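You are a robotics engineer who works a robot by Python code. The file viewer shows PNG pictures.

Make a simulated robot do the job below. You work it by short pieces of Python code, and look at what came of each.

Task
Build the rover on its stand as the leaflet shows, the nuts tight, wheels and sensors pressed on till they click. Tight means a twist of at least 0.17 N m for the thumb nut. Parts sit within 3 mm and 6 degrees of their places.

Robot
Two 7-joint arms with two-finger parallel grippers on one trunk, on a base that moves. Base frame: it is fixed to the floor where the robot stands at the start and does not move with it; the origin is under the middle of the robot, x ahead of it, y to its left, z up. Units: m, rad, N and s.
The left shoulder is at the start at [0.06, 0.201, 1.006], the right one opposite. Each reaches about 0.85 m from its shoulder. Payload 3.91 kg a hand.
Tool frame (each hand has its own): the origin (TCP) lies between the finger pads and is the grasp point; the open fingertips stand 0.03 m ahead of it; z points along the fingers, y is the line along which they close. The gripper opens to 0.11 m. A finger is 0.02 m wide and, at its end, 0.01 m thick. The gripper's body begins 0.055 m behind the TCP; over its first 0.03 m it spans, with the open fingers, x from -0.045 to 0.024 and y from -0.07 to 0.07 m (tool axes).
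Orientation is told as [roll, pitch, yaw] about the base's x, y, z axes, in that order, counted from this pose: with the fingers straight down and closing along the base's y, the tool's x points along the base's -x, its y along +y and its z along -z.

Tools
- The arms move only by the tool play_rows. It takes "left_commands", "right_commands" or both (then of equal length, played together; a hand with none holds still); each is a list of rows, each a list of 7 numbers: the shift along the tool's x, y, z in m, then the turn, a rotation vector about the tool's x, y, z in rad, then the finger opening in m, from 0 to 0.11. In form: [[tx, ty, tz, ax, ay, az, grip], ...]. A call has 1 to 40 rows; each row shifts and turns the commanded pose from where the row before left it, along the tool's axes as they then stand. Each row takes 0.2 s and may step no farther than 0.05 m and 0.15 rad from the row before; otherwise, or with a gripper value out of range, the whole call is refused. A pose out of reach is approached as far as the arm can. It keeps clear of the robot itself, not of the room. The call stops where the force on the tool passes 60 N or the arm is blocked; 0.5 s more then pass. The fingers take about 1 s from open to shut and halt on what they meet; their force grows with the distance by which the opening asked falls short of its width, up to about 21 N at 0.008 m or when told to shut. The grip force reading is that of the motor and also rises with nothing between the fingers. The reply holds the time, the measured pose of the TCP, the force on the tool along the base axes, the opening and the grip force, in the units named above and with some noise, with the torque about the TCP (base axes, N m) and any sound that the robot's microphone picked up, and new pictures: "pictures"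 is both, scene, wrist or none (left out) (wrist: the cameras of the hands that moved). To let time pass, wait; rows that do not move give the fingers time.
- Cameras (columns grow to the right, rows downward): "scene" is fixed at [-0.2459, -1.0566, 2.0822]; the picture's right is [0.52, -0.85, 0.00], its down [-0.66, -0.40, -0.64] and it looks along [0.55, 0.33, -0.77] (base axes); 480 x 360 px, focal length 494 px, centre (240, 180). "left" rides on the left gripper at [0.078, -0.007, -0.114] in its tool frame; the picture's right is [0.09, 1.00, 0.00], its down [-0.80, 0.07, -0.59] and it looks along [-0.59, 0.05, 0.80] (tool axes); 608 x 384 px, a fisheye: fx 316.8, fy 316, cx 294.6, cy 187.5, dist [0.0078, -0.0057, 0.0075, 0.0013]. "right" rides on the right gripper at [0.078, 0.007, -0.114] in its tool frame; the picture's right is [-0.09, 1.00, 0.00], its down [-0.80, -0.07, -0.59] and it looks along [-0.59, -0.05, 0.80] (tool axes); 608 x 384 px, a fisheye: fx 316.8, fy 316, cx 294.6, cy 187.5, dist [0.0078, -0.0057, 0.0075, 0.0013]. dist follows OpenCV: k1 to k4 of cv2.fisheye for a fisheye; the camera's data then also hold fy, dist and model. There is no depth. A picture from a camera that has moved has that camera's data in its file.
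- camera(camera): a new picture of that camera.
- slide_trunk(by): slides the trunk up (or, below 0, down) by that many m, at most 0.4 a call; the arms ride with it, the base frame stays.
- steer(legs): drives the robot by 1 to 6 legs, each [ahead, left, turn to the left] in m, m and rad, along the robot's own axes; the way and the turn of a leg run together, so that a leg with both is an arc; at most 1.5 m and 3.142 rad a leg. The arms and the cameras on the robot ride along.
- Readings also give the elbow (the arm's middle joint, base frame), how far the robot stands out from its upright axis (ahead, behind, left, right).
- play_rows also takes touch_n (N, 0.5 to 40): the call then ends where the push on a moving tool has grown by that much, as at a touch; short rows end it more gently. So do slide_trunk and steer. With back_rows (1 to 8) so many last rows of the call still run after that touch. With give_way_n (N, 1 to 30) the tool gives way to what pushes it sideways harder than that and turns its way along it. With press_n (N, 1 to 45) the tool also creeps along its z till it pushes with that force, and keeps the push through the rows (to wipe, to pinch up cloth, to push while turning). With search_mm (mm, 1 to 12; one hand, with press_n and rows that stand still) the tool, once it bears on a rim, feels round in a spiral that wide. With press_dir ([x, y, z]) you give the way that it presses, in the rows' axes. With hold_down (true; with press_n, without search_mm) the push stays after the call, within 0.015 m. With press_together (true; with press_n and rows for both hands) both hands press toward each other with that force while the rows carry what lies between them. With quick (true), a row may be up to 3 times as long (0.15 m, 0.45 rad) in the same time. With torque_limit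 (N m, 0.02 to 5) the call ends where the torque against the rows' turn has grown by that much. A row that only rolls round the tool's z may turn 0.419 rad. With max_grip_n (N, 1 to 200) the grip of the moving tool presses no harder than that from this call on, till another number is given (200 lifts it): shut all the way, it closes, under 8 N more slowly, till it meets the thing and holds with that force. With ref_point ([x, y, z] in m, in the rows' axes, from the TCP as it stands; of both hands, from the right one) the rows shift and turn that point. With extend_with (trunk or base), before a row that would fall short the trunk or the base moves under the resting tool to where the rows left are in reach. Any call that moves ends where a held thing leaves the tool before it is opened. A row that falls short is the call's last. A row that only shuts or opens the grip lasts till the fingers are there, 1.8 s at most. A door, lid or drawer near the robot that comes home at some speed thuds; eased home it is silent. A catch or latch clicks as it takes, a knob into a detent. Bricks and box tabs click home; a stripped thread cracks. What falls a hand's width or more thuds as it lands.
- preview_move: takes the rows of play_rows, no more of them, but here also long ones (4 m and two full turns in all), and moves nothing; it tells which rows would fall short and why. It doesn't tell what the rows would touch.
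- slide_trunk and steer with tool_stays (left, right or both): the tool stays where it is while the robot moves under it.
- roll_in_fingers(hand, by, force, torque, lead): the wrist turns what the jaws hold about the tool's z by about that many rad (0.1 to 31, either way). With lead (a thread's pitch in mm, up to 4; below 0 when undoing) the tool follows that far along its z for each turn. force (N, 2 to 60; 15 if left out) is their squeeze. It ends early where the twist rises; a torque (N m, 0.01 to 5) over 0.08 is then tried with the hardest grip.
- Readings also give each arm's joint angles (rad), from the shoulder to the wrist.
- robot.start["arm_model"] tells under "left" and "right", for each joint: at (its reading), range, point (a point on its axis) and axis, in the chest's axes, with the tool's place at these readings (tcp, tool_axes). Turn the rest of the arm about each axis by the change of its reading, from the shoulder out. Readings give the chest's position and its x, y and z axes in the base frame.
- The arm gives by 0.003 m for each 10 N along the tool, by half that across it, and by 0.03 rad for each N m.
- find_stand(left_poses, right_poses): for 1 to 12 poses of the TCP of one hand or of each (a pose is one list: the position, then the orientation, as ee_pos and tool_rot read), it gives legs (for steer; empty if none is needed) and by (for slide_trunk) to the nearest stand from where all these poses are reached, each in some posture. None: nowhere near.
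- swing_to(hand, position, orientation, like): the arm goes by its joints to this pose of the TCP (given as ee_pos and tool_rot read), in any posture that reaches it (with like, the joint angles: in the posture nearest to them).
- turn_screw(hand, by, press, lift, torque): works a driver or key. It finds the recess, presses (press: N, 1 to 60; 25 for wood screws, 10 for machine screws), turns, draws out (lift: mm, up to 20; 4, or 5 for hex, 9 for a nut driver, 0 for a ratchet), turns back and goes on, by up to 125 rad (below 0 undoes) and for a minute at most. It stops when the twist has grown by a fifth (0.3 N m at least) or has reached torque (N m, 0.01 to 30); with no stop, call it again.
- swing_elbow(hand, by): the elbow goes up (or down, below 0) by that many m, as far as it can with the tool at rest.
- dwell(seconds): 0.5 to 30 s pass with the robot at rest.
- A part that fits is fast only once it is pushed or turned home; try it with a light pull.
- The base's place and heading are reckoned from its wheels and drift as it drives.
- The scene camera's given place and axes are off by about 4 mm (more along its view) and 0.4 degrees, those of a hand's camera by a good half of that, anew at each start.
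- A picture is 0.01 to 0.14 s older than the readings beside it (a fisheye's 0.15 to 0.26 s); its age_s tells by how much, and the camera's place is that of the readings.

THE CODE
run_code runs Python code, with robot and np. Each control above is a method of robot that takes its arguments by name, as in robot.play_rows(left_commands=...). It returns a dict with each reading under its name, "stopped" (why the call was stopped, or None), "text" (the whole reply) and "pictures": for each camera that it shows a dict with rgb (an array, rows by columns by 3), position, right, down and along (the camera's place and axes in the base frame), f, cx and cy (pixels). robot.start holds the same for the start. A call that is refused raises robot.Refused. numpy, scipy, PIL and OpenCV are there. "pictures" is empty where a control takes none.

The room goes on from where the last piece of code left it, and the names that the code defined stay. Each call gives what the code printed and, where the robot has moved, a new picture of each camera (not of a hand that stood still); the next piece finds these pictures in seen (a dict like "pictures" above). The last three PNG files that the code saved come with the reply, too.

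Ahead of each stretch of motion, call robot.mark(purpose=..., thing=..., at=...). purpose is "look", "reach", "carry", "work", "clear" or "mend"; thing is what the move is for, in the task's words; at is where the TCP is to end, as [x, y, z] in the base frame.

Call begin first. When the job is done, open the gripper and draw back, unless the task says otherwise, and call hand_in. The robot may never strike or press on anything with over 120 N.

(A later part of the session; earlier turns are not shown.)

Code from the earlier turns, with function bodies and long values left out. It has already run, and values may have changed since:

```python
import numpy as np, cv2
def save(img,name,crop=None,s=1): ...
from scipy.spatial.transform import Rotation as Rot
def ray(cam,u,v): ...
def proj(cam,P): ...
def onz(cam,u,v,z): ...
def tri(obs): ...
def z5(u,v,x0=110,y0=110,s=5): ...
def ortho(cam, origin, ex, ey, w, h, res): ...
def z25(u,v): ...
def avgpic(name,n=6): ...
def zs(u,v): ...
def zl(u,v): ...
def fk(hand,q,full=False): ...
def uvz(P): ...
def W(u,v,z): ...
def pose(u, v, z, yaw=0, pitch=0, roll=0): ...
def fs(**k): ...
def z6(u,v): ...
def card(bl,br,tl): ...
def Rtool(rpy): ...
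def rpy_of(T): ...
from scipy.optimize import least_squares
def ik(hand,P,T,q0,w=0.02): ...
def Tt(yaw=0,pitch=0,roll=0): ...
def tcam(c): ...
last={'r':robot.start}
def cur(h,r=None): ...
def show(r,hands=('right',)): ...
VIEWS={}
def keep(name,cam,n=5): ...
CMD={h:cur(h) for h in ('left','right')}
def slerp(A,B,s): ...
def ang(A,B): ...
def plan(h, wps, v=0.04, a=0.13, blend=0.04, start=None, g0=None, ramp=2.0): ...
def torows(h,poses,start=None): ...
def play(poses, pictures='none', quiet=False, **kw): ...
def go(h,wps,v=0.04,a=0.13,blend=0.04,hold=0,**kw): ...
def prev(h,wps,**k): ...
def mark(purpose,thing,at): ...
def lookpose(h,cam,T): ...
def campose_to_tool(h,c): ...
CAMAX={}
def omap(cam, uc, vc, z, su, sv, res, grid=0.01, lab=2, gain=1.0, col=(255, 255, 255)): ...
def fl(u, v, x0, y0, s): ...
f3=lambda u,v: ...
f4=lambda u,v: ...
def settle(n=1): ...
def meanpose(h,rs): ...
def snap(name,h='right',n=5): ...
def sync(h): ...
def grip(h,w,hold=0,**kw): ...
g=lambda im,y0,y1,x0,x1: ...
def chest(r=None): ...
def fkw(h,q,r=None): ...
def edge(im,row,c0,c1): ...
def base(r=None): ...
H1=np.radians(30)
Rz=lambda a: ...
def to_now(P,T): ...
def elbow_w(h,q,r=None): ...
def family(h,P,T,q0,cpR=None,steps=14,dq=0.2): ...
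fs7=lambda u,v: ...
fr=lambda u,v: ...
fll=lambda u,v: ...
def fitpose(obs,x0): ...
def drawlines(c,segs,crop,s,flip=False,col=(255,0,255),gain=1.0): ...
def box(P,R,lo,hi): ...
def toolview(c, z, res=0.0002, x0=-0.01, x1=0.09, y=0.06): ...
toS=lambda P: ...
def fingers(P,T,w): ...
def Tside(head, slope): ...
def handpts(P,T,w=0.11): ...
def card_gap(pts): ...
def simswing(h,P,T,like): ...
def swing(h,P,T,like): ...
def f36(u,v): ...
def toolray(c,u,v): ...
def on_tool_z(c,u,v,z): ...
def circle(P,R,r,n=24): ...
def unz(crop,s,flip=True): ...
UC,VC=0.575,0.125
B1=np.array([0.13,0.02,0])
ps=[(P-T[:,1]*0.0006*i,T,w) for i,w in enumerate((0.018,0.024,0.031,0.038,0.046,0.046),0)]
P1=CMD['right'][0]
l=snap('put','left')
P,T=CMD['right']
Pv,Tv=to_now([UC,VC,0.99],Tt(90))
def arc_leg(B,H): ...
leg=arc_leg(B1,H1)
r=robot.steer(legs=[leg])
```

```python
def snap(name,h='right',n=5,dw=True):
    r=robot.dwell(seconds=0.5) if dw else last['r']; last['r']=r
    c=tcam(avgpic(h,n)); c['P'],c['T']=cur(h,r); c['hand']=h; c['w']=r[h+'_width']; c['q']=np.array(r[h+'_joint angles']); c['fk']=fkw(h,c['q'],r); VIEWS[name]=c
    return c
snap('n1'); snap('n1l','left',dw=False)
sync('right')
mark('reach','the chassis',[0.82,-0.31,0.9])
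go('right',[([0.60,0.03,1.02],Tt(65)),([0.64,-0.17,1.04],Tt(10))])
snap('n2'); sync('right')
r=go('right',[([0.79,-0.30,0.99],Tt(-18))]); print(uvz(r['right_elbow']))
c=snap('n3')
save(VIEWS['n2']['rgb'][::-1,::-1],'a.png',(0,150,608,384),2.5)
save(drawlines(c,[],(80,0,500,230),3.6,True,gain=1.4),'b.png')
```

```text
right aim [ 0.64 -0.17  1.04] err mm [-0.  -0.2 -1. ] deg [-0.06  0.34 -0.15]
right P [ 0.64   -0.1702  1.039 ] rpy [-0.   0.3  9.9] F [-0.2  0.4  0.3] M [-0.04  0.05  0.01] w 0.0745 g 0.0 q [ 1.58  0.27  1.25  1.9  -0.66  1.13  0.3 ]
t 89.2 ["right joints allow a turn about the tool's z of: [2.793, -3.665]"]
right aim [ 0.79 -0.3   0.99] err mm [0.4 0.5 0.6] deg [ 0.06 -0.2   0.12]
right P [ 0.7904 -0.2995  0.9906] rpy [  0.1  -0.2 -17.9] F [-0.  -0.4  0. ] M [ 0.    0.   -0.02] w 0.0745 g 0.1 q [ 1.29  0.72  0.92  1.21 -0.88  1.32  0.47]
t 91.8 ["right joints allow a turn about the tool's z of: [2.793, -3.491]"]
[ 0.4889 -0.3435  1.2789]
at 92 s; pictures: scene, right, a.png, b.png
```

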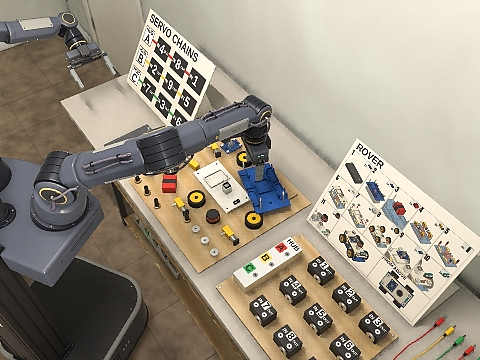

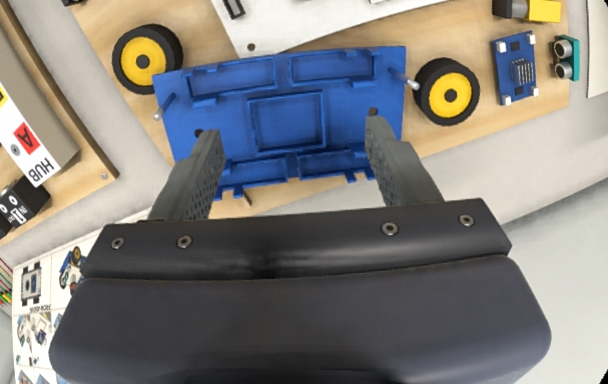

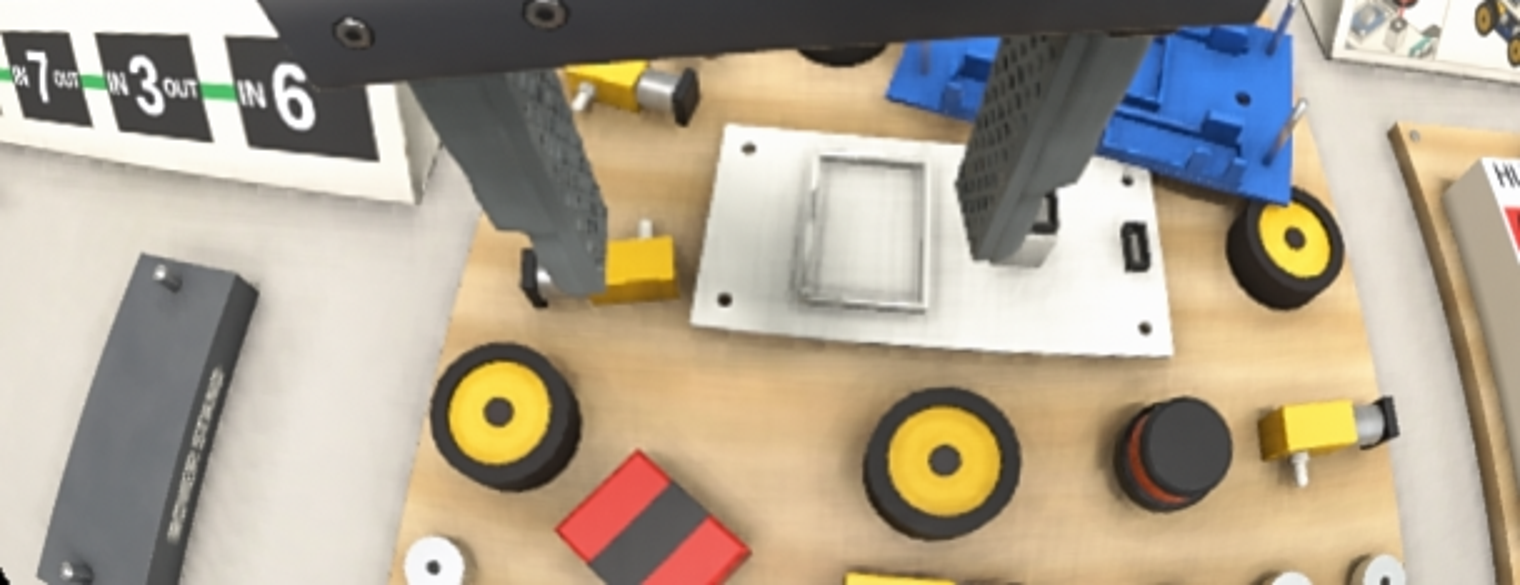

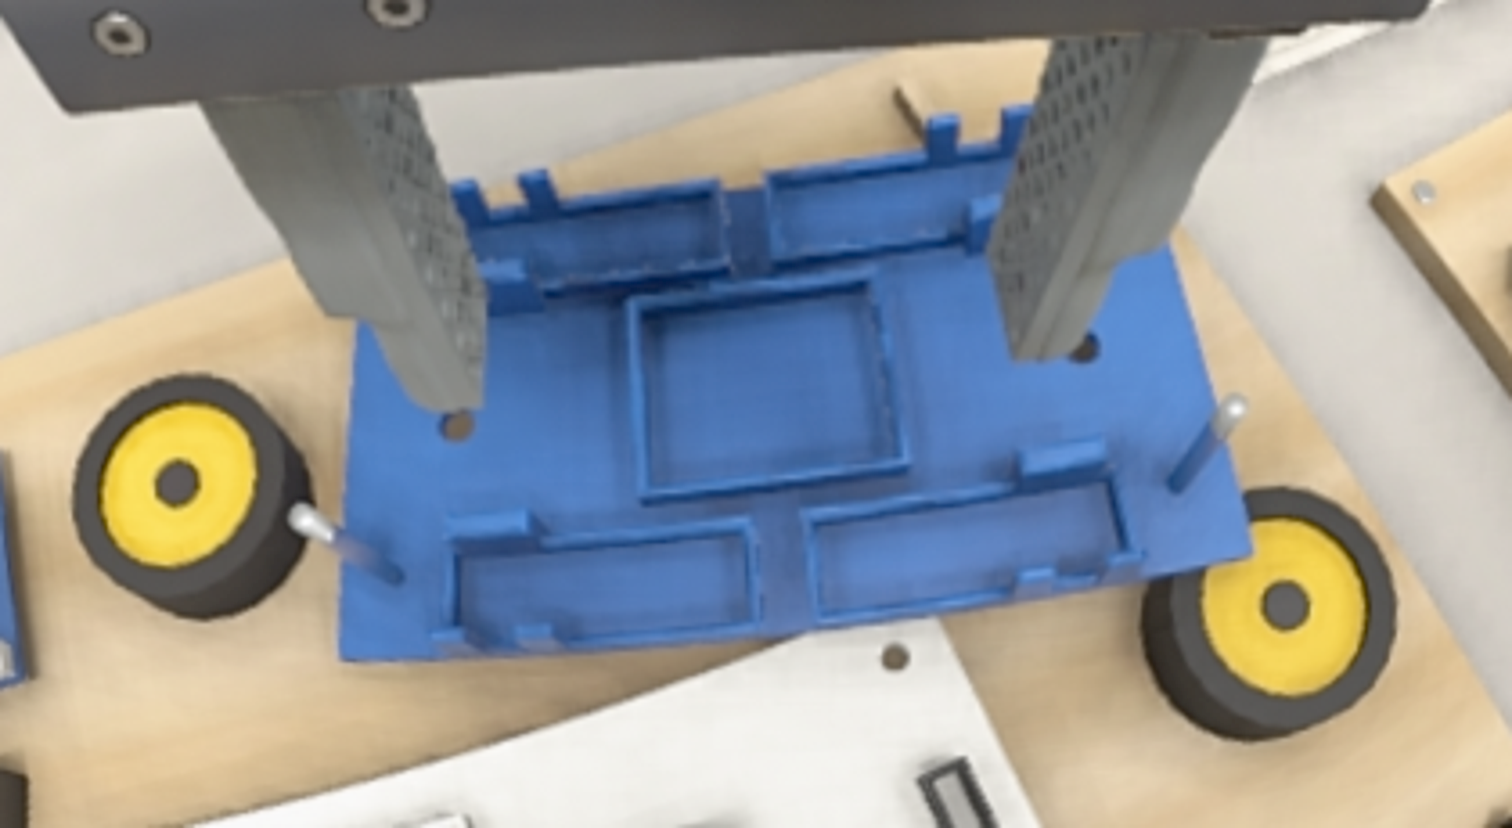

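```python
from scipy import ndimage as ndi
def gripmask(c):
    # True where the hand itself hides the scene
    if 'mask' in c: return c['mask']
    m=np.zeros((384,608),np.uint8)
    if c.get('model')!='fisheye': c['mask']=np.zeros(c['rgb'].shape[:2],bool); return c['mask']
    h=c.get('hand','right'); w=c.get('w',0.11)
    body=[(85,222),(500,194),(516,250),(556,340),(560,384),(45,384),(70,270)] if h=='right' else [(85,203),(500,231),(545,350),(545,384),(36,384),(40,340),(62,255)]
    cv2.fillPoly(m,[np.array(body,np.int32)],1)
    if 'P' in c:
        for s in (1,-1):
            pts=np.array([(x,s*(w/2+y),z) for x in (-.012,.014) for y,z in ((-.002,.031),(.011,.031),(.017,.006),(.017,-.055),(-.002,-.055))])
            cv2.fillConvexPoly(m,cv2.convexHull(np.round(proj(c,c['P']+pts@c['T'].T)).astype(np.int32)),1)
    c['mask']=cv2.dilate(m,np.ones((3,3),np.uint8))>0; return c['mask']
def visible(c,P,mar=4):
    uv=proj(c,P); H_,W_=c['rgb'].shape[:2]
    ok=(uv[...,0]>mar)&(uv[...,0]<W_-mar)&(uv[...,1]>mar)&(uv[...,1]<H_-mar)&((np.asarray(P)-c['position'])@c['along']>0)
    u=np.clip(np.round(uv[...,0]).astype(int),0,W_-1); v=np.clip(np.round(uv[...,1]).astype(int),0,H_-1)
    return ok&~gripmask(c)[v,u]
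def blob(c,P,r,search=0.007,dark=True,R=np.eye(3),ret=False):
    # centre of a round mark of radius r near P, lying in the plane of R's first two axes
    P=np.array(P,float); res=r/12; n=2*int((search+2.2*r)/res)
    o=ortho(c,P,R[:,0],R[:,1],n,n,res).astype(np.float32).mean(2); o=o if dark else -o
    yy,xx=np.mgrid[-22:23,-22:23]; rr=np.hypot(xx,yy); k=np.where(rr<11,-1/np.sum(rr<11),0)+np.where((rr>14)&(rr<20),1/np.sum((rr>14)&(rr<20)),0)
    f=cv2.filter2D(o,-1,k.astype(np.float32)); Y,X=np.mgrid[:n,:n]; f[np.hypot(X-n/2,Y-n/2)>search/res]=-1e9
    y,x=np.unravel_index(np.argmax(f),f.shape); x=float(x); y=float(y)
    for _ in range(4):
        d=np.hypot(X-x,Y-y); bg=np.median(o[(d>15)&(d<20)]); fg=np.median(o[d<7]); w=np.clip(((bg-o)/(bg-fg+1e-6)-0.3)/0.4,0,1)*(d<17)
        x=(w*X).sum()/w.sum(); y=(w*Y).sum()/w.sum()
    Q=P+(x-n/2)*res*R[:,0]+(y-n/2)*res*R[:,1]
    return (proj(c,Q),Q,bg-fg,np.sqrt(w.sum()/np.pi)*res,o) if ret else proj(c,Q)
VIEWS['r1'].update(hand='right',w=0.11); VIEWS['r2'].update(hand='right',w=0.11)
VIEWS['r4b']['w']=0.11
feat={'W1':([0.839,-0.181,0.875],.0055),'W2':([0.622,-0.078,0.875],.0055),'W3':([0.62,-0.23,0.875],.0055),'W4':([0.725,-0.385,0.875],.0055)}
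save(omap(VIEWS['n2'],0.68,-0.15,0.863,0.3,0.66,0.00044),'a.png')
for n in ('r4b','s1','s2','s3','s4','m1','m2','m3','m4','n1','n2','n3'):
    c=VIEWS[n]; M=c['T'].T@np.array([c['right'],c['down'],c['along']]).T
    print(n,(c['T'].T@(c['position']-c['P'])*1000).round(1),np.degrees(Rot.from_matrix(M@CAMAX['right'].T).as_rotvec()).round(2), ((c['fk'][0]-c['P'])*1000).round(1) if 'fk' in c else '')
```

```text
r4b [  78.8    7.  -113.5] [-0.1  -0.19 -0.07] 
s1 [  75.9    8.7 -114.5] [-0.1  -0.08 -0.03] 
s2 [  77.     6.  -113.2] [ 0.   -0.18  0.03] 
s3 [  78.4    7.2 -113.2] [-0.16 -0.11  0.04] 
s4 [  77.7    7.2 -114.3] [-0.07 -0.11 -0.01] 
m1 [  78.4    5.6 -113.8] [-0.18 -0.11 -0.11] 
m2 [  77.7    8.8 -113.3] [-0.04 -0.1   0.1 ] 
m3 [  79.4    7.  -113.4] [-0.23 -0.01  0.01] 
m4 [  78.7    7.3 -114. ] [-0.16 -0.12 -0.05] 
n1 [  77.     7.  -113.3] [-0.11 -0.07  0.1 ] [-1.1  1.2 -0.3]
n2 [  76.6    6.6 -114.1] [ 0.06  0.01 -0.2 ] [-1.8  1.7  0.6]
n3 [  77.3    6.6 -113.1] [0.01 0.07 0.08] [-1.5  1.4  0.1]
at 92 s; pictures: a.png
```

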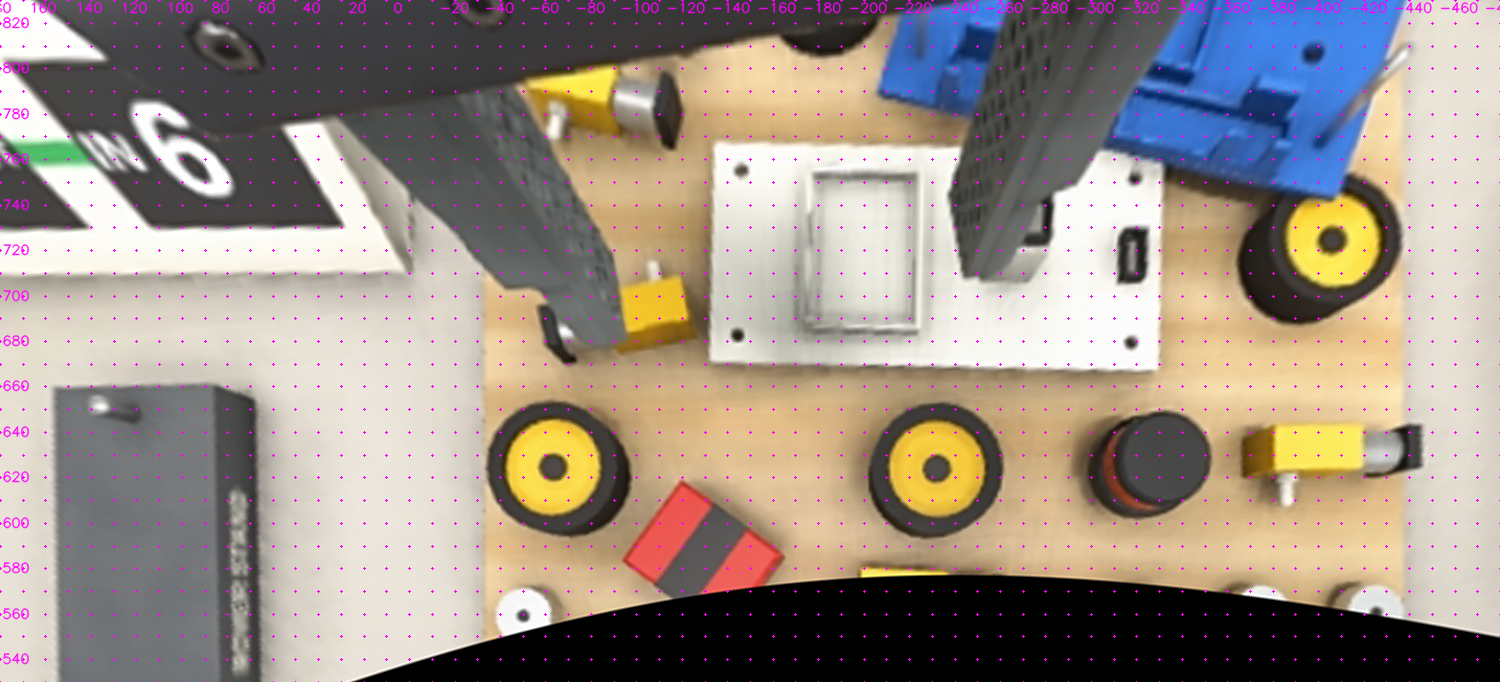

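```python
feat={'W1':([0.839,-0.181,0.875],.0055,'r2 r4b s1 s2 n3'),'W2':([0.622,-0.072,0.875],.0055,'r1 r2 s1 m1 n2'),'W3':([0.622,-0.232,0.875],.0055,'r1 n2'),'W4':([0.72,-0.40,0.875],.0055,'n2 n3'),
'D1':([0.755,-0.146,0.863],.003,'r1 r2 s1 s2 m1 m2 m3 m4 n2'),'D2':([0.683,-0.145,0.863],.003,'r1 r2 s1 m1 n2'),'D3':([0.752,-0.318,0.863],.003,'n2 n3'),
'C1':([0.839,-0.24,0.864],.0043,'r2 r4b s1 s2 s3 s4'),'C2':([0.839,-0.384,0.864],.0043,'r2 r4b'),
'N1':([0.559,-0.054,0.867],.0027,'r1 r2 m1 n2')}
OBS=[]; tiles=[]
for k,(P,r,vs) in feat.items():
    for n in vs.split():
        c=VIEWS[n]
        if not visible(c,np.array(P),6): continue
        uv,Q,con,rad,o=blob(c,P,r,0.006,ret=True)
        print(k,n,(Q*1000).round(1),round(con),round(rad*1000,1))
        if con>25 and 0.7<rad/r<1.35: OBS.append((k,n,uv))
```

```text
W1 r2 [ 840.5 -181.   875. ] 110 5.9
W1 r4b [ 837.5 -179.9  875. ] 102 6.0
W1 s1 [ 841.2 -181.3  875. ] 102 6.2
W1 s2 [ 846.6 -182.9  875. ] 105 6.3
W1 n3 [ 838.  -182.8  875. ] 110 6.1
W2 r1 [625.1 -70.7 875. ] 140 5.3
W2 r2 [623.7 -66.1 875. ] 107 5.8
W2 s1 [626.3 -68.4 875. ] 129 6.5
W2 m1 [624.3 -68.4 875. ] 118 6.2
W2 n2 [622.2 -67.9 875. ] 109 6.0
W3 r1 [ 623.4 -233.1  875. ] 138 5.6
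W3 n2 [ 621.5 -229.7  875. ] 95 6.0
W4 n2 [ 717.9 -396.5  875. ] 122 6.1
W4 n3 [ 717.1 -395.7  875. ] 94 6.1
D1 r2 [ 755.5 -145.9  863. ] 130 2.7
D1 s1 [ 750.3 -143.6  863. ] 199 2.7
D1 s2 [ 754.2 -144.5  863. ] 197 2.8
D1 m1 [ 753.6 -145.   863. ] 197 2.6
D1 m2 [ 756.1 -145.8  863. ] 152 3.1
D1 m3 [ 755.1 -146.4  863. ] 90 3.4
D1 m4 [ 754.8 -145.   863. ] 107 3.2
D1 n2 [ 755.1 -146.1  863. ] 162 2.8
D2 r1 [ 687.1 -149.9  863. ] 101 2.6
D2 r2 [ 683.  -145.6  863. ] 135 2.7
D2 s1 [ 677.5 -143.7  863. ] 182 2.6
D2 m1 [ 681.2 -143.2  863. ] 190 2.8
D2 n2 [ 682.8 -144.4  863. ] 179 2.7
D3 n2 [ 751.9 -319.3  863. ] 170 2.8
D3 n3 [ 748.6 -317.6  863. ] 147 3.0
C1 r2 [ 843.1 -242.   864. ] 60 3.6
C1 r4b [ 838.9 -237.5  864. ] 52 4.4
C1 s1 [ 838.7 -239.5  864. ] 139 4.3
C1 s2 [ 842.  -239.4  864. ] 114 4.3
C1 s3 [ 838.9 -239.1  864. ] 133 4.2
C1 s4 [ 841.2 -239.7  864. ] 140 4.2
C2 r2 [ 841.9 -386.2  864. ] 76 3.9
C2 r4b [ 838.1 -382.4  864. ] 47 4.5
N1 r1 [562.5 -54.1 867. ] 104 2.5
N1 r2 [560.3 -50.3 867. ] 147 2.2
N1 m1 [560.7 -51.8 867. ] 144 2.5
at 92 s; pictures: none, as the robot has not moved
```

```python
def camR(c): return np.array([c['right'],c['down'],c['along']]).T
def withpose(c,p,R):
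    d=dict(c); d['position']=p; d['right'],d['down'],d['along']=R.T; return d
names=[n for n in ('r4b','s1','s2','s3','s4','m1','m2','m3','m4','n1','n2','n3')]
MP={'right':np.mean([VIEWS[n]['T'].T@(VIEWS[n]['position']-VIEWS[n]['P']) for n in names],0)}
MR={'right':Rot.from_matrix([VIEWS[n]['T'].T@camR(VIEWS[n]) for n in names]).mean().as_matrix()}
print(MP,MR)
def tool_from_cam(c):
    h=c['hand']; T=camR(c)@MR[h].T; return c['position']-T@MP[h],T
for n in ('r1','r2'): VIEWS[n]['P'],VIEWS[n]['T']=tool_from_cam(VIEWS[n])
O2=[o for o in OBS if o[1]!='r1' and not (o[0]=='W1' and o[1]=='n3')]
fk_=sorted({o[0] for o in O2}); vs_=sorted({o[1] for o in O2})
def BA(wc,sp=0.0005,sr=0.1,verbose=False):
    pri={}
    for n in vs_:
        c=VIEWS[n]; Pc,Tc=tool_from_cam(c); pri[n]=(c['P']+wc*(Pc-c['P']),slerp(c['T'],Tc,wc))
    def f(x):
        mp=MP['right']+x[:3]*1e-3; mr=Rot.from_rotvec(np.radians(x[3:6])).as_matrix()@MR['right']; dr=x[6:9]
        pts={k:np.array(feat[k][0])+x[9+3*i:12+3*i]*1e-3 for i,k in enumerate(fk_)}; o=9+3*len(fk_); res=[x[:3]/2.5,x[3:6]/0.25,dr/[4,4,0.4]]; cams={}
        for i,n in enumerate(vs_):
            d=x[o+6*i:o+6*i+6]; k=3 if n=='r2' else 1; res+=[d[:3]/(sp*1e3*k),d[3:]/(sr*k)]
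            P=pri[n][0]+d[:3]*1e-3; T=Rot.from_rotvec(np.radians(d[3:])).as_matrix()@pri[n][1]
            if n[0]=='n': M=Rz(np.radians(dr[2])); P=M@(P-[.7,-.2,0])+[.7+dr[0]*1e-3,-.2+dr[1]*1e-3,0]; T=M@T
            cams[n]=withpose(VIEWS[n],P+T@mp,T@mr)
        for k,n,uv in O2: res.append((proj(cams[n],pts[k])-uv)/(0.25 if k[0] in 'WN' else 0.45))
        return np.concatenate(res)
    r=least_squares(f,np.zeros(9+3*len(fk_)+6*len(vs_)),loss='soft_l1',f_scale=2)
    cov=np.linalg.inv(r.jac.T@r.jac)
    print('wc',wc,'cost',round(r.cost,1),'mount',r.x[:6].round(2),'+-',np.sqrt(np.diag(cov))[:6].round(2),'drift',r.x[6:9].round(2))
    if verbose:
        for i,k in enumerate(fk_): print(k,np.array(feat[k][0])+r.x[9+3*i:12+3*i]*1e-3)
        for i,n in enumerate(vs_): print(n,r.x[9+3*len(fk_)+6*i:][:6].round(2))
    return r
for wc in (0,0.25,0.5,1): BA(wc)
rba=BA(0.25,verbose=True)
```

```text
{'right': array([ 0.0777,  0.0071, -0.1136])} {'right': array([[-0.0878, -0.801 , -0.5922],
       [ 0.9961, -0.071 , -0.0517],
       [-0.0006, -0.5944,  0.8041]])}
wc 0 cost 11.9 mount [-1.86 -0.12 -1.51 -0.11 -0.21  0.22] +- [0.84 0.87 0.9  0.17 0.15 0.14] drift [-0.37  2.2  -0.08]
code49:30: RuntimeWarning: invalid value encountered in sqrt
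  print('wc',wc,'cost',round(r.cost,1),'mount',r.x[:6].round(2),'+-',np.sqrt(np.diag(cov))[:6].round(2),'drift',r.x[6:9].round(2))
wc 0.25 cost 10.6 mount [-1.83 -0.02 -1.72 -0.08 -0.14  0.18] +- [0.83 0.87 0.89 0.17 0.14 0.13] drift [-0.79  2.21 -0.08]
wc 0.5 cost 11.0 mount [-1.8   0.07 -1.92 -0.06 -0.08  0.14] +- [0.83 0.86 0.89 0.17 0.14 0.13] drift [-1.21  2.22 -0.08]
wc 1 cost 16.4 mount [-1.77  0.25 -2.27 -0.03  0.04  0.07] +- [0.85 0.87 0.92 0.17 0.14 0.13] drift [-2.04  2.24 -0.08]
wc 0.25 cost 10.6 mount [-1.83 -0.02 -1.72 -0.08 -0.14  0.18] +- [0.83 0.87 0.89 0.17 0.14 0.13] drift [-0.79  2.21 -0.08]
C1 [ 0.8416 -0.2379  0.8677]
C2 [ 0.8402 -0.3819  0.8673]
D1 [ 0.755  -0.1433  0.8673]
D2 [ 0.683  -0.1418  0.8675]
D3 [ 0.75   -0.315   0.8673]
N1 [ 0.561  -0.0468  0.8671]
W1 [ 0.8417 -0.1785  0.8745]
W2 [ 0.6245 -0.063   0.8744]
W3 [ 0.5992 -0.2054  0.9865]
W4 [ 0.7185 -0.3952  0.8738]
m1 [ 0.13 -0.23 -0.06 -0.02 -0.02  0.  ]
m2 [-0.33 -0.   -0.17 -0.    0.01  0.01]
m3 [ 0.02  0.24  0.09  0.01  0.   -0.01]
m4 [ 0.11 -0.43 -0.07 -0.02 -0.01  0.02]
n2 [-0.    0.05  0.13  0.02  0.   -0.  ]
n3 [-0.01 -0.02  0.   -0.    0.    0.  ]
r2 [-0.25  0.06 -0.81  0.06  0.07  0.09]
r4b [ 0.07  0.    0.05  0.   -0.01  0.01]
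s1 [ 0.21  0.38 -0.16  0.01 -0.04 -0.06]
s2 [-0.05 -0.04  0.25  0.    0.04 -0.01]
s3 [ 0.27 -0.02 -0.31 -0.01 -0.03 -0.01]
s4 [-0.44  0.05  0.34  0.01  0.05  0.01]
at 92 s; pictures: none, as the robot has not moved
```

```python
MC={'right':rba.x[:6].copy(),'left':np.zeros(6)}
ln=[n for n in VIEWS if VIEWS[n].get('hand')=='left' and 'P' in VIEWS[n]]
MP['left']=np.array([0.0777,-0.0071,-0.1136]); MR['left']=Rot.from_matrix([VIEWS[n]['T'].T@camR(VIEWS[n]) for n in ln]).mean().as_matrix()
def mount(h): return MP[h]+MC[h][:3]*1e-3,Rot.from_rotvec(np.radians(MC[h][3:])).as_matrix()@MR[h]
def cal(c):
    if isinstance(c,str): c=VIEWS[c]
    Pc,Tc=tool_from_cam(c); P=c['P']+0.3*(Pc-c['P']); T=slerp(c['T'],Tc,0.3); mp,mr=mount(c['hand'])
    d=withpose(c,P+T@mp,T@mr); d['P'],d['T']=P,T; d.pop('mask',None); gripmask(d); return d
def seg(a,b,n=8,m=0.08):
    a=np.array(a,float); b=np.array(b,float); s=np.linspace(m,1-m,n)[:,None]; return a+s*(b-a),np.tile((b-a)/np.linalg.norm(b-a),(n,1))
def arc(c,r,n=12,a0=0,a1=360,e1=(1,0,0),e2=(0,1,0)):
    a=np.radians(np.linspace(a0,a1,n,endpoint=(a1-a0<360)))[:,None]; e1=np.array(e1,float); e2=np.array(e2,float)
    return np.array(c,float)+r*(np.cos(a)*e1+np.sin(a)*e2),-np.sin(a)*e1+np.cos(a)*e2
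def cat(es): return np.vstack([e[0] for e in es]),np.vstack([e[1] for e in es])
def xf(P,R,e): return P+e[0]@R.T,e[1]@R.T
def findedges(c,pts,tan,R,thr):
    uv=proj(c,pts); t=proj(c,pts+tan*1e-4)-uv; t/=np.linalg.norm(t,axis=1,keepdims=True)+1e-12; n=np.stack([-t[:,1],t[:,0]],1)
    s=np.arange(-R-2,R+2.01,0.25); a=np.array([-1.,0,1])
    G=(uv[:,None,None]+s[None,:,None,None]*n[:,None,None]+a[None,None,:,None]*t[:,None,None]).astype(np.float32)
    im=c.setdefault('f32',c['rgb'].astype(np.float32))
    pr=cv2.remap(im,G[...,0].reshape(len(uv),-1),G[...,1].reshape(len(uv),-1),cv2.INTER_CUBIC,borderMode=cv2.BORDER_REPLICATE).reshape(len(uv),len(s),3,3).mean(2)
    g=np.linalg.norm(ndi.gaussian_filter1d(pr,2,axis=1,order=1),axis=2)*4
    w=g*np.exp(-0.5*(s/(0.8*R))**2); pk=np.zeros_like(g,bool); pk[:,1:-1]=(g[:,1:-1]>=g[:,:-2])&(g[:,1:-1]>g[:,2:]); w=w*pk*(np.abs(s)<=R)
    i=np.clip(np.argmax(w,1),1,len(s)-2); k=np.arange(len(uv)); y0,y1,y2=g[k,i-1],g[k,i],g[k,i+1]
    d=s[i]+0.25*np.clip(0.5*(y0-y2)/np.minimum(y0-2*y1+y2,-1e-6),-1,1)
    ok=visible(c,pts)&(y1>thr)&(w[k,i]>0)
    return uv+d[:,None]*n,n,ok
def efit(model,x0,sig,radii=(6,4,2.5,1.5,1.5),thr=6,verbose=True):
    # model(x) -> list of (camera, (points, tangents)); sig: prior spread of each value
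    x0=np.array(x0,float); sig=np.array(sig,float); z=np.zeros(len(x0))
    for R in radii:
        tg=[findedges(c,e[0],e[1],R,thr) for c,e in model(x0+z*sig)]
        def res(z): return np.concatenate([(((proj(c,e[0])-uv)*n).sum(1))[ok] for (c,e),(uv,n,ok) in zip(model(x0+z*sig),tg)])
        r=least_squares(lambda z:np.r_[res(z)/0.35,z],z,loss='cauchy',f_scale=max(1.5,R/0.35/2.5),diff_step=None,max_nfev=25); z=r.x
    e=res(z); sd=np.sqrt(np.abs(np.diag(np.linalg.pinv(r.jac.T@r.jac))))*sig
    if verbose: print('edges',len(e),'of',sum(len(t[2]) for t in tg),'median px',np.median(np.abs(e)).round(2),'inliers',(np.abs(e)<0.7).mean().round(2))
    return x0+z*sig,sd
def overlay(c,es,s=4,crop=None,gain=1.3,flip=True,pad=18,maxw=1500,maxh=1000):
    pts=np.vstack([e[0] for e in es]); uv=proj(c,pts); vis=visible(c,pts,0)
    if crop is None:
        u=uv[vis] if vis.any() else uv; H_,W_=c['rgb'].shape[:2]
        crop=(max(0,int(u[:,0].min()-pad)),max(0,int(u[:,1].min()-pad)),min(W_,int(u[:,0].max()+pad)),min(H_,int(u[:,1].max()+pad)))
    x0,y0,x1,y1=crop; s=min(s,maxw/(x1-x0),maxh/(y1-y0)); im=drawlines(c,[],crop,s,False,gain=gain)
    for p in (uv[vis]-[x0,y0]+.5)*s-.5: cv2.circle(im,tuple(np.round(p*16).astype(int)),24,(255,0,255),-1,cv2.LINE_AA,4)
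    return np.ascontiguousarray(im[::-1,::-1]) if flip else im
def PR(x): return np.array(x[:3])*1e-3,Rot.from_euler('xyz',np.radians(x[3:6])).as_matrix()
def chassis_edges(L=100,Wd=55,hx=72,hr=4.3,sides='nflr'):
    L,Wd,hx,hr=np.array([L,Wd,hx,hr])*1e-3; es=[arc((s*hx,0,0),hr) for s in (1,-1)]
    if 'l' in sides: es.append(seg((L,-Wd,0),(L,Wd,0),14))
    if 'r' in sides: es.append(seg((-L,-Wd,0),(-L,Wd,0),14))
    for k,s in (('n',1),('f',-1)):
        if k in sides: es+=[seg((.078,s*Wd,0),(L,s*Wd,0),5),seg((-.078,s*Wd,0),(-L,s*Wd,0),5)]
    return cat(es)
cs={n:cal(n) for n in ('r4b','s1','s2','s3','s4')}
def model(x):
    out=[]
    for i,n in enumerate(cs):
        P,R=PR(x); out.append((cs[n],xf(P+x[10+3*i:13+3*i]*1e-3,R,chassis_edges(*x[6:10],sides='nflr' if n=='r4b' else 'l'))))
    return out
x,sd=efit(model,[840.5,-310,867.5,0,0,90,99,54,72,4.3]+[0]*15,[3,3,3,.1,.1,1,2,2,2,.5]+[0.5]*15); print(x[:10],sd[:10])
save(overlay(*[(c,[e]) for c,e in model(x)][0]),'a.png')
save(omap(cs['r4b'],x[0]/1e3,x[1]/1e3,x[2]/1e3+0.005,0.13,0.22,0.00015,gain=1.4,grid=0.005,lab=2),'b.png')
```

```text
edges 150 of 224 median px 0.11 inliers 0.97
[ 840.6418 -309.7779  867.3058   -0.1144   -0.0156   89.5071   99.7687   54.8592   71.8944    4.2303] [0.3643 0.3117 0.5497 0.1382 0.0889 0.0638 0.2627 0.2178 0.2159 0.0384]
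at 92 s; pictures: a.png, b.png
```

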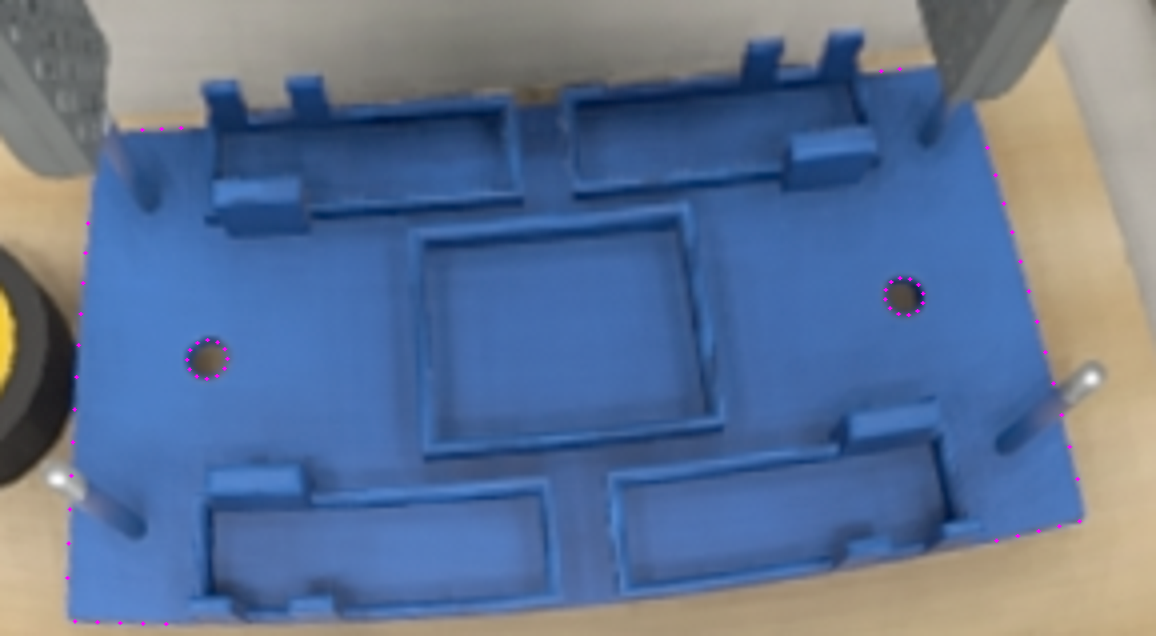

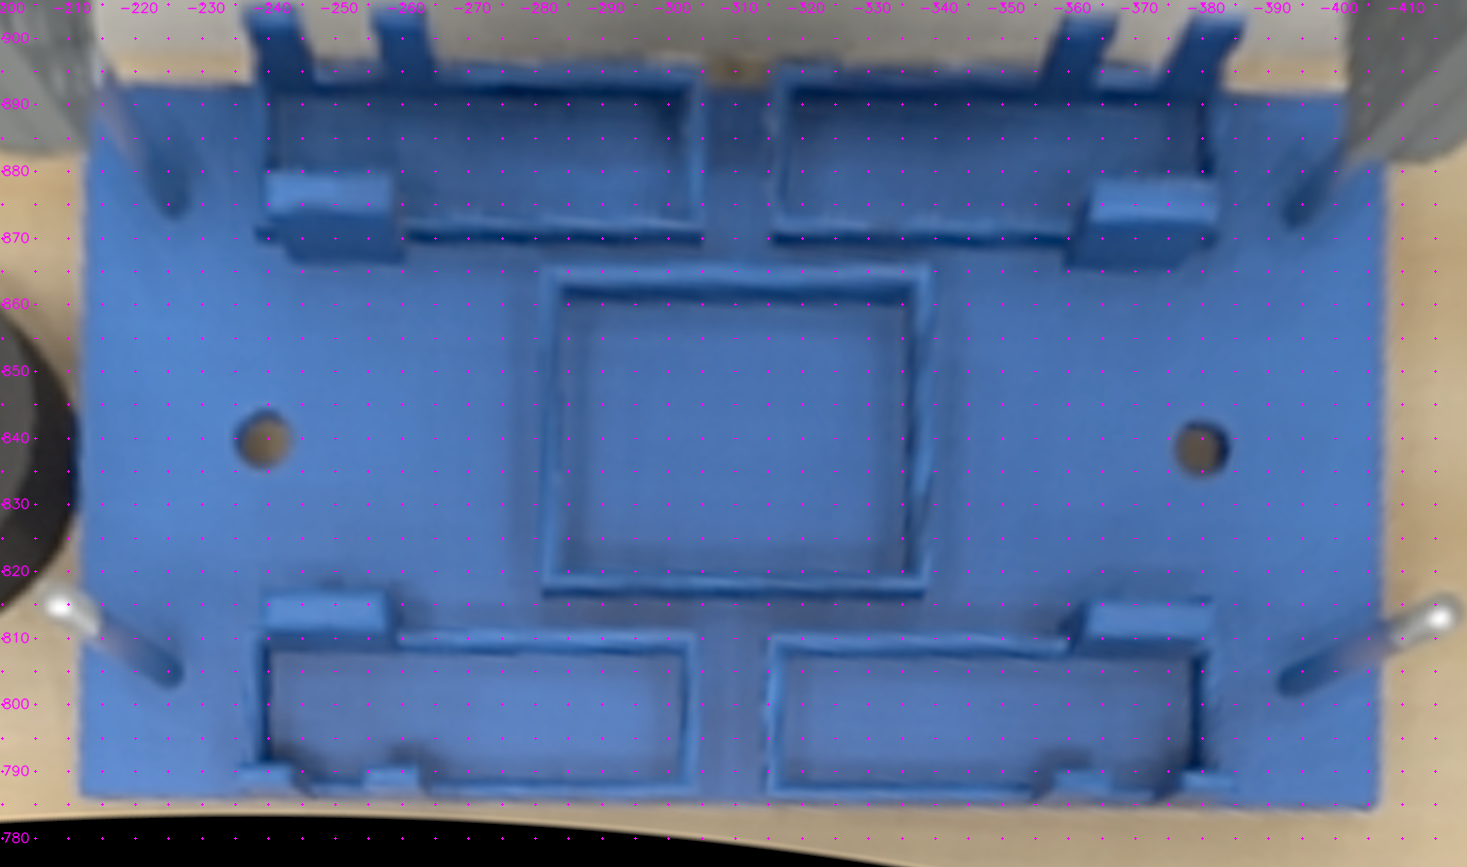

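```python
n3=cal('n3'); n2=cal('n2'); n1=cal('n1')
f=unz((80,0,500,230),3.6)
obs=[((0.072,0,0),n3,f(457,426)),((-0.072,0,0),n3,f(1083,347)),((0.1,0.055,0),n3,f(339,660)),((-0.1,0.055,0),n3,f(1253,555)),((-0.1,0.055,0),n2,fr(1287,204)),((0.1,0.055,0),n2,fr(888,97))]
Pc,Rc,e=fitpose(obs,np.r_[0.81,-0.31,0.87,0,0,1.27]); print(Pc,Rot.from_matrix(Rc).as_euler('xyz',degrees=True),e.T)
def model(x):
    P,R=PR(x); return [(n3,xf(P,R,chassis_edges())),(n2,xf(P+x[6:9]*1e-3,R,cat([seg((-.1,-.04,0),(-.1,.055,0)),arc((-.072,0,0),.00425)])))]
x,sd=efit(model,np.r_[Pc*1e3,Rot.from_matrix(Rc).as_euler('xyz',degrees=True),0,0,0],[3,3,3,3,3,2,.7,.7,.7]); print(x,sd)
Pc,Rc=PR(x)
sg=box(Pc,Rc,(-.029,-.024,0),(.029,.024,.007))
save(drawlines(n3,sg,(140,30,430,210),5,True,gain=1.3),'a.png')
def stand_edges(L=84,Wd=35):
    L,Wd=L*1e-3,Wd*1e-3; return cat([seg((L,-Wd,0),(L,Wd,0),10),seg((-L,-Wd,0),(-L,Wd,0),10),seg((-L,Wd,0),(L,Wd,0),20)])
save(omap(n1,0.575,0.12,0.873,0.22,0.16,0.00022,gain=1.4),'b.png')
```

```text
[ 0.8165 -0.3168  0.8719] [-2.8363  6.1632 71.5539] [[-0.178   0.67   -0.1235 -0.3729 -0.556   1.8675]
 [ 0.4695  0.0028 -0.0542  0.2176 -0.8877 -0.0282]]
edges 45 of 92 median px 0.16 inliers 1.0
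[ 816.0736 -316.438   872.0915   -2.0517    6.3573   71.6101    0.306    -0.4478    0.3484] [0.1666 0.454  0.2829 0.5589 0.677  0.1608 0.588  0.4666 0.6496]
at 92 s; pictures: a.png, b.png
```

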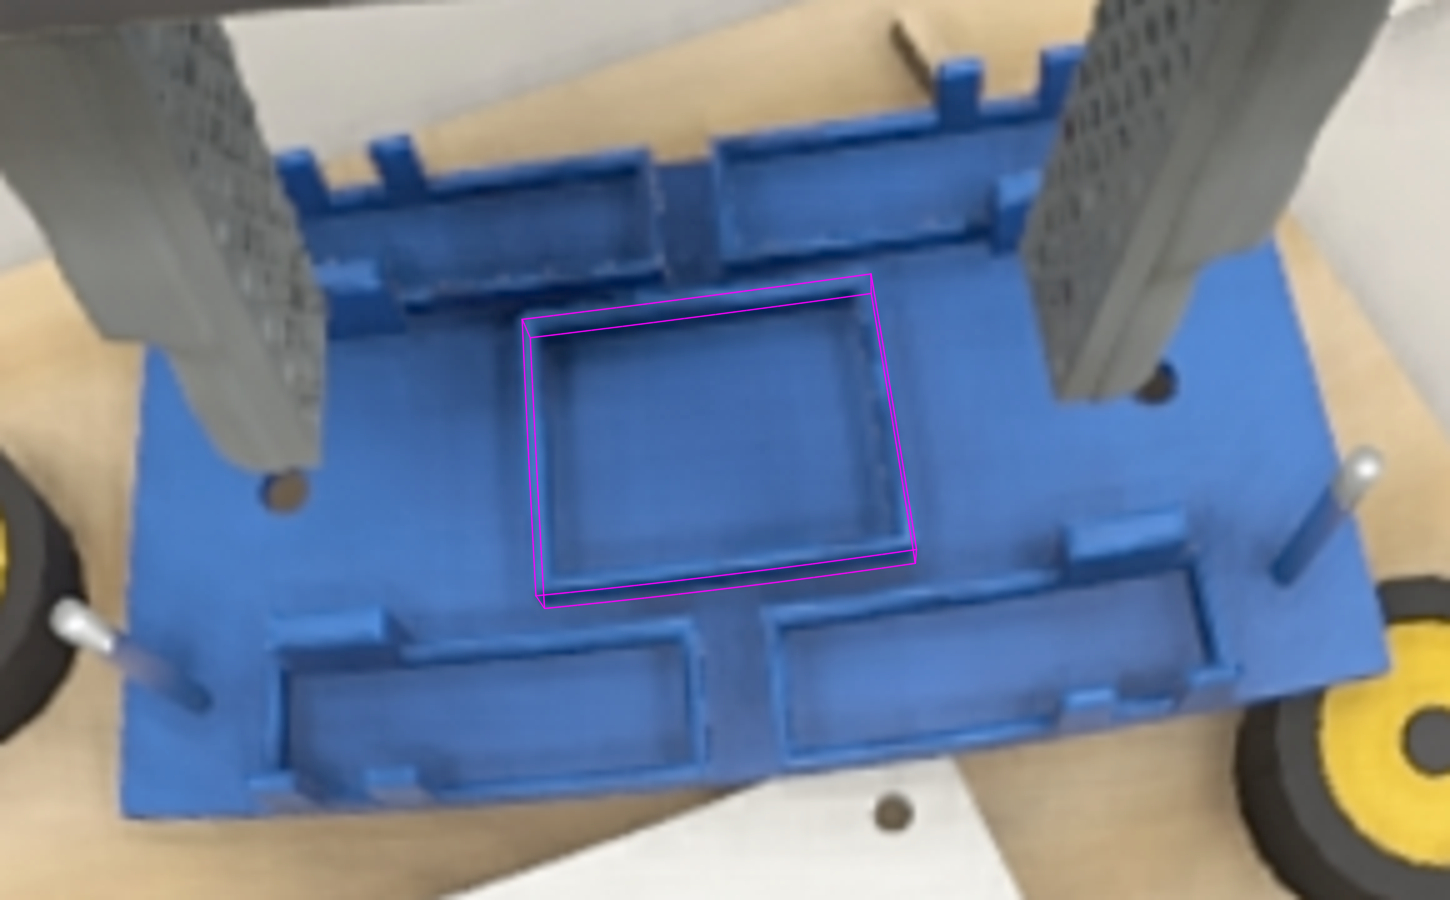

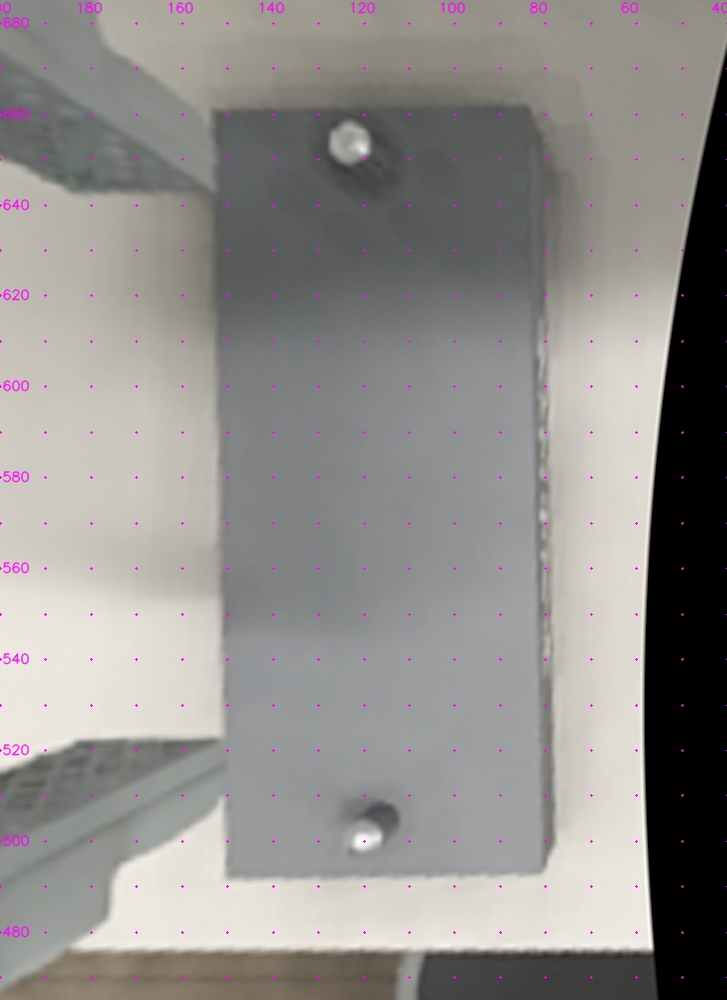

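```python
def T_on(R,flip=False):
    # tool closing along the object's x, pointing down its -z; camera on the object's +y side (or -y)
    x=-R[:,1] if flip else R[:,1]; z=-R[:,2]; return np.array([x,np.cross(z,x),z]).T
def rebase(c):  # let the next rows start from the pose estimated for this picture
    CMD[c['hand']]=(c['P'].copy(),c['T'].copy())
Tg=T_on(Rc); Pg=Pc+Rc[:,2]*0.031
rebase(n3)
go('right',[(Pg+Rc[:,2]*0.04,Tg,0.074),(Pg+Rc[:,2]*0.014,Tg,0.074)],v=0.025,blend=0.015)
snap('n4'); n4=cal('n4')
def model(x): return [(n4,xf(*PR(x),cat([chassis_edges(),seg((-.005,.055,0),(.005,.055,0),3)])))]
x,sd=efit(model,np.r_[Pc*1e3,Rot.from_matrix(Rc).as_euler('xyz',degrees=True)],[1.5,1.5,1,.5,.5,.5]); print(x,sd)
P2,R2=PR(x); print('chassis in tool',n4['T'].T@(P2-n4['P'])*1000,np.degrees(Rot.from_matrix(n4['T'].T@T_on(R2)).as_rotvec()))
save(drawlines(n4,box(P2,R2,(-.029,-.024,0),(.029,.024,.007))+box(P2,R2,(-.1,-.055,-.003),(.1,.055,0)),(40,0,540,230),3,True,gain=1.3),'a.png')
```

```text
right aim [ 0.8161 -0.3112  0.9168] err mm [ 0.8  0.9 -0.6] deg [ 0.12 -0.   -0.23]
right P [ 0.8169 -0.3103  0.9162] rpy [ -6.2  -2.  -18.4] F [ 0.   0.4 -0.3] M [ 0.02 -0.01  0.01] w 0.0745 g 0.1 q [ 1.19  0.87  0.8   1.13 -1.05  1.24  0.53]
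t 93.9 ["right joints allow a turn about the tool's z of: [2.618, -3.491]"]
edges 58 of 75 median px 0.19 inliers 0.98
[ 816.794  -315.9751  873.3279   -2.1075    6.284    71.425 ] [0.0805 0.1288 0.0862 0.1925 0.1478 0.0589]
chassis in tool [ 0.0193 -0.1209 44.5176] [ 0.0316 -0.0764 -0.0569]
at 94 s; pictures: scene, right, a.png
```

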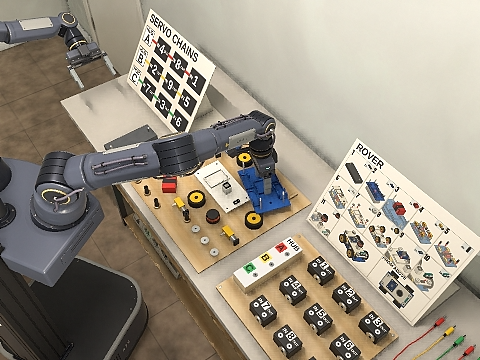

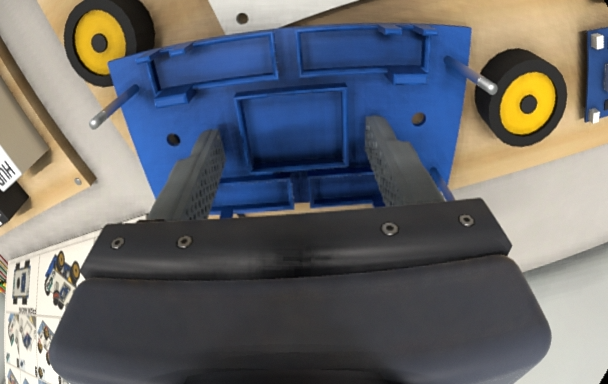

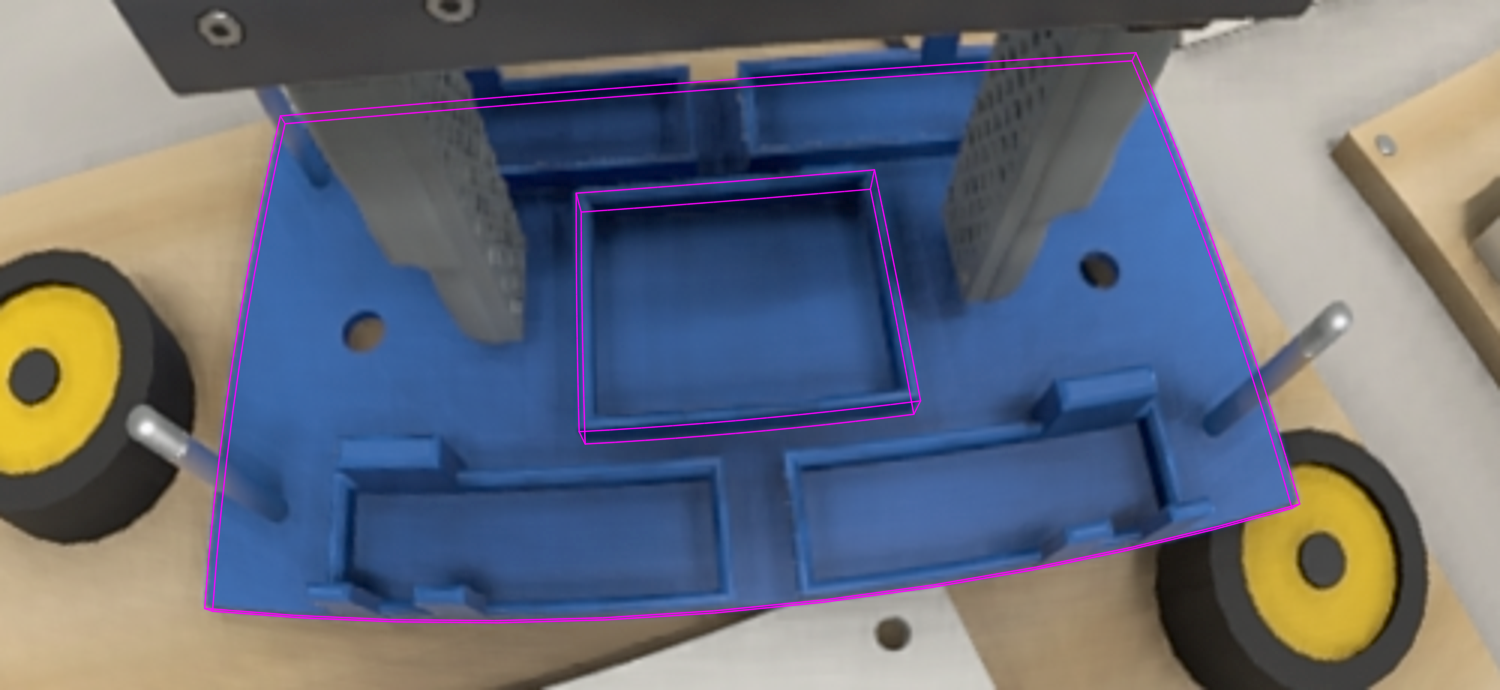

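```python
def rel(h,d,dr=(0,0,0),g=None,frame='tool'):
    P,T=CMD[h]; d=np.array(d,float)
    return (P+(T@d if frame=='tool' else d),T@Rot.from_rotvec(np.radians(dr)).as_matrix(),g)
rebase(n4)
r=go('right',[rel('right',[0,0,0.0133],g=0.068)],v=0.006,touch_n=3)
r=grip('right',0.0)
mark('carry','the chassis',[0.577,0.1165,0.906])
P,T=CMD['right']
go('right',[(P+[0,0,0.02],T),(P+[-0.005,0.005,0.06],Tt(-15))],v=0.015,blend=0.01)
snap('n5'); n5=cal('n5')
def inhand(c,edges,x0,sig,**k):
    x,sd=efit(lambda x:[(c,xf(c['P'],c['T'],xf(*PR(x),edges)))],x0,sig,**k); print('in hand',x.round(2),sd.round(2)); return PR(x)
ce=cat([chassis_edges(),seg((-.005,.055,0),(.005,.055,0),3)])
Ph,Rh=inhand(n5,ce,[0,0,31.2,180,0,90],[1.5,1.5,1.5,1.5,1,1])
save(drawlines(n5,box(n5['P']+n5['T']@Ph,n5['T']@Rh,(-.1,-.055,-.003),(.1,.055,0)),(40,0,540,230),3,True,gain=1.3),'a.png')
```

```text
right aim [ 0.8169 -0.3123  0.9043] err mm [-1.  -1.3  0.6] deg [0.01 0.2  0.07]
right P [ 0.8159 -0.3136  0.9049] rpy [ -6.3  -1.8 -18.3] F [ 1.4 -0.2  1.7] M [-0.06 -0.04  0.08] w 0.0684 g 0.2 q [ 1.19  0.89  0.79  1.13 -1.06  1.22  0.53]
t 95.7 ["right joints allow a turn about the tool's z of: [2.618, -3.491]"]
right aim [ 0.8169 -0.3123  0.9043] err mm [-1.1 -1.1  0.7] deg [0.01 0.2  0.13]
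right P [ 0.8158 -0.3134  0.905 ] rpy [ -6.3  -1.8 -18.3] F [0.  1.2 1. ] M [ 0.03  0.01 -0.02] w 0.0575 g 21.3 q [ 1.19  0.89  0.79  1.13 -1.06  1.22  0.53]
t 97.3 ["right joints allow a turn about the tool's z of: [2.618, -3.491]"]
right aim [ 0.8119 -0.3073  0.9643] err mm [-0.8 -1.3 -1.2] deg [ 0.06 -0.01  0.16]
right P [ 0.8111 -0.3086  0.9631] rpy [  0.1   0.  -14.8] F [ 0.2 -0.4 -1.9] M [ 0.   -0.03 -0.01] w 0.0575 g 20.9 q [ 1.25  0.82  0.91  1.1  -0.93  1.33  0.38]
t 99.2 ["right joints allow a turn about the tool's z of: [2.793, -3.491]"]
edges 65 of 75 median px 0.21 inliers 0.94
in hand [ -0.1   -0.5   31.95 179.82  -0.17  89.95] [0.06 0.15 0.07 0.16 0.15 0.04]
at 100 s; pictures: scene, right, a.png
```

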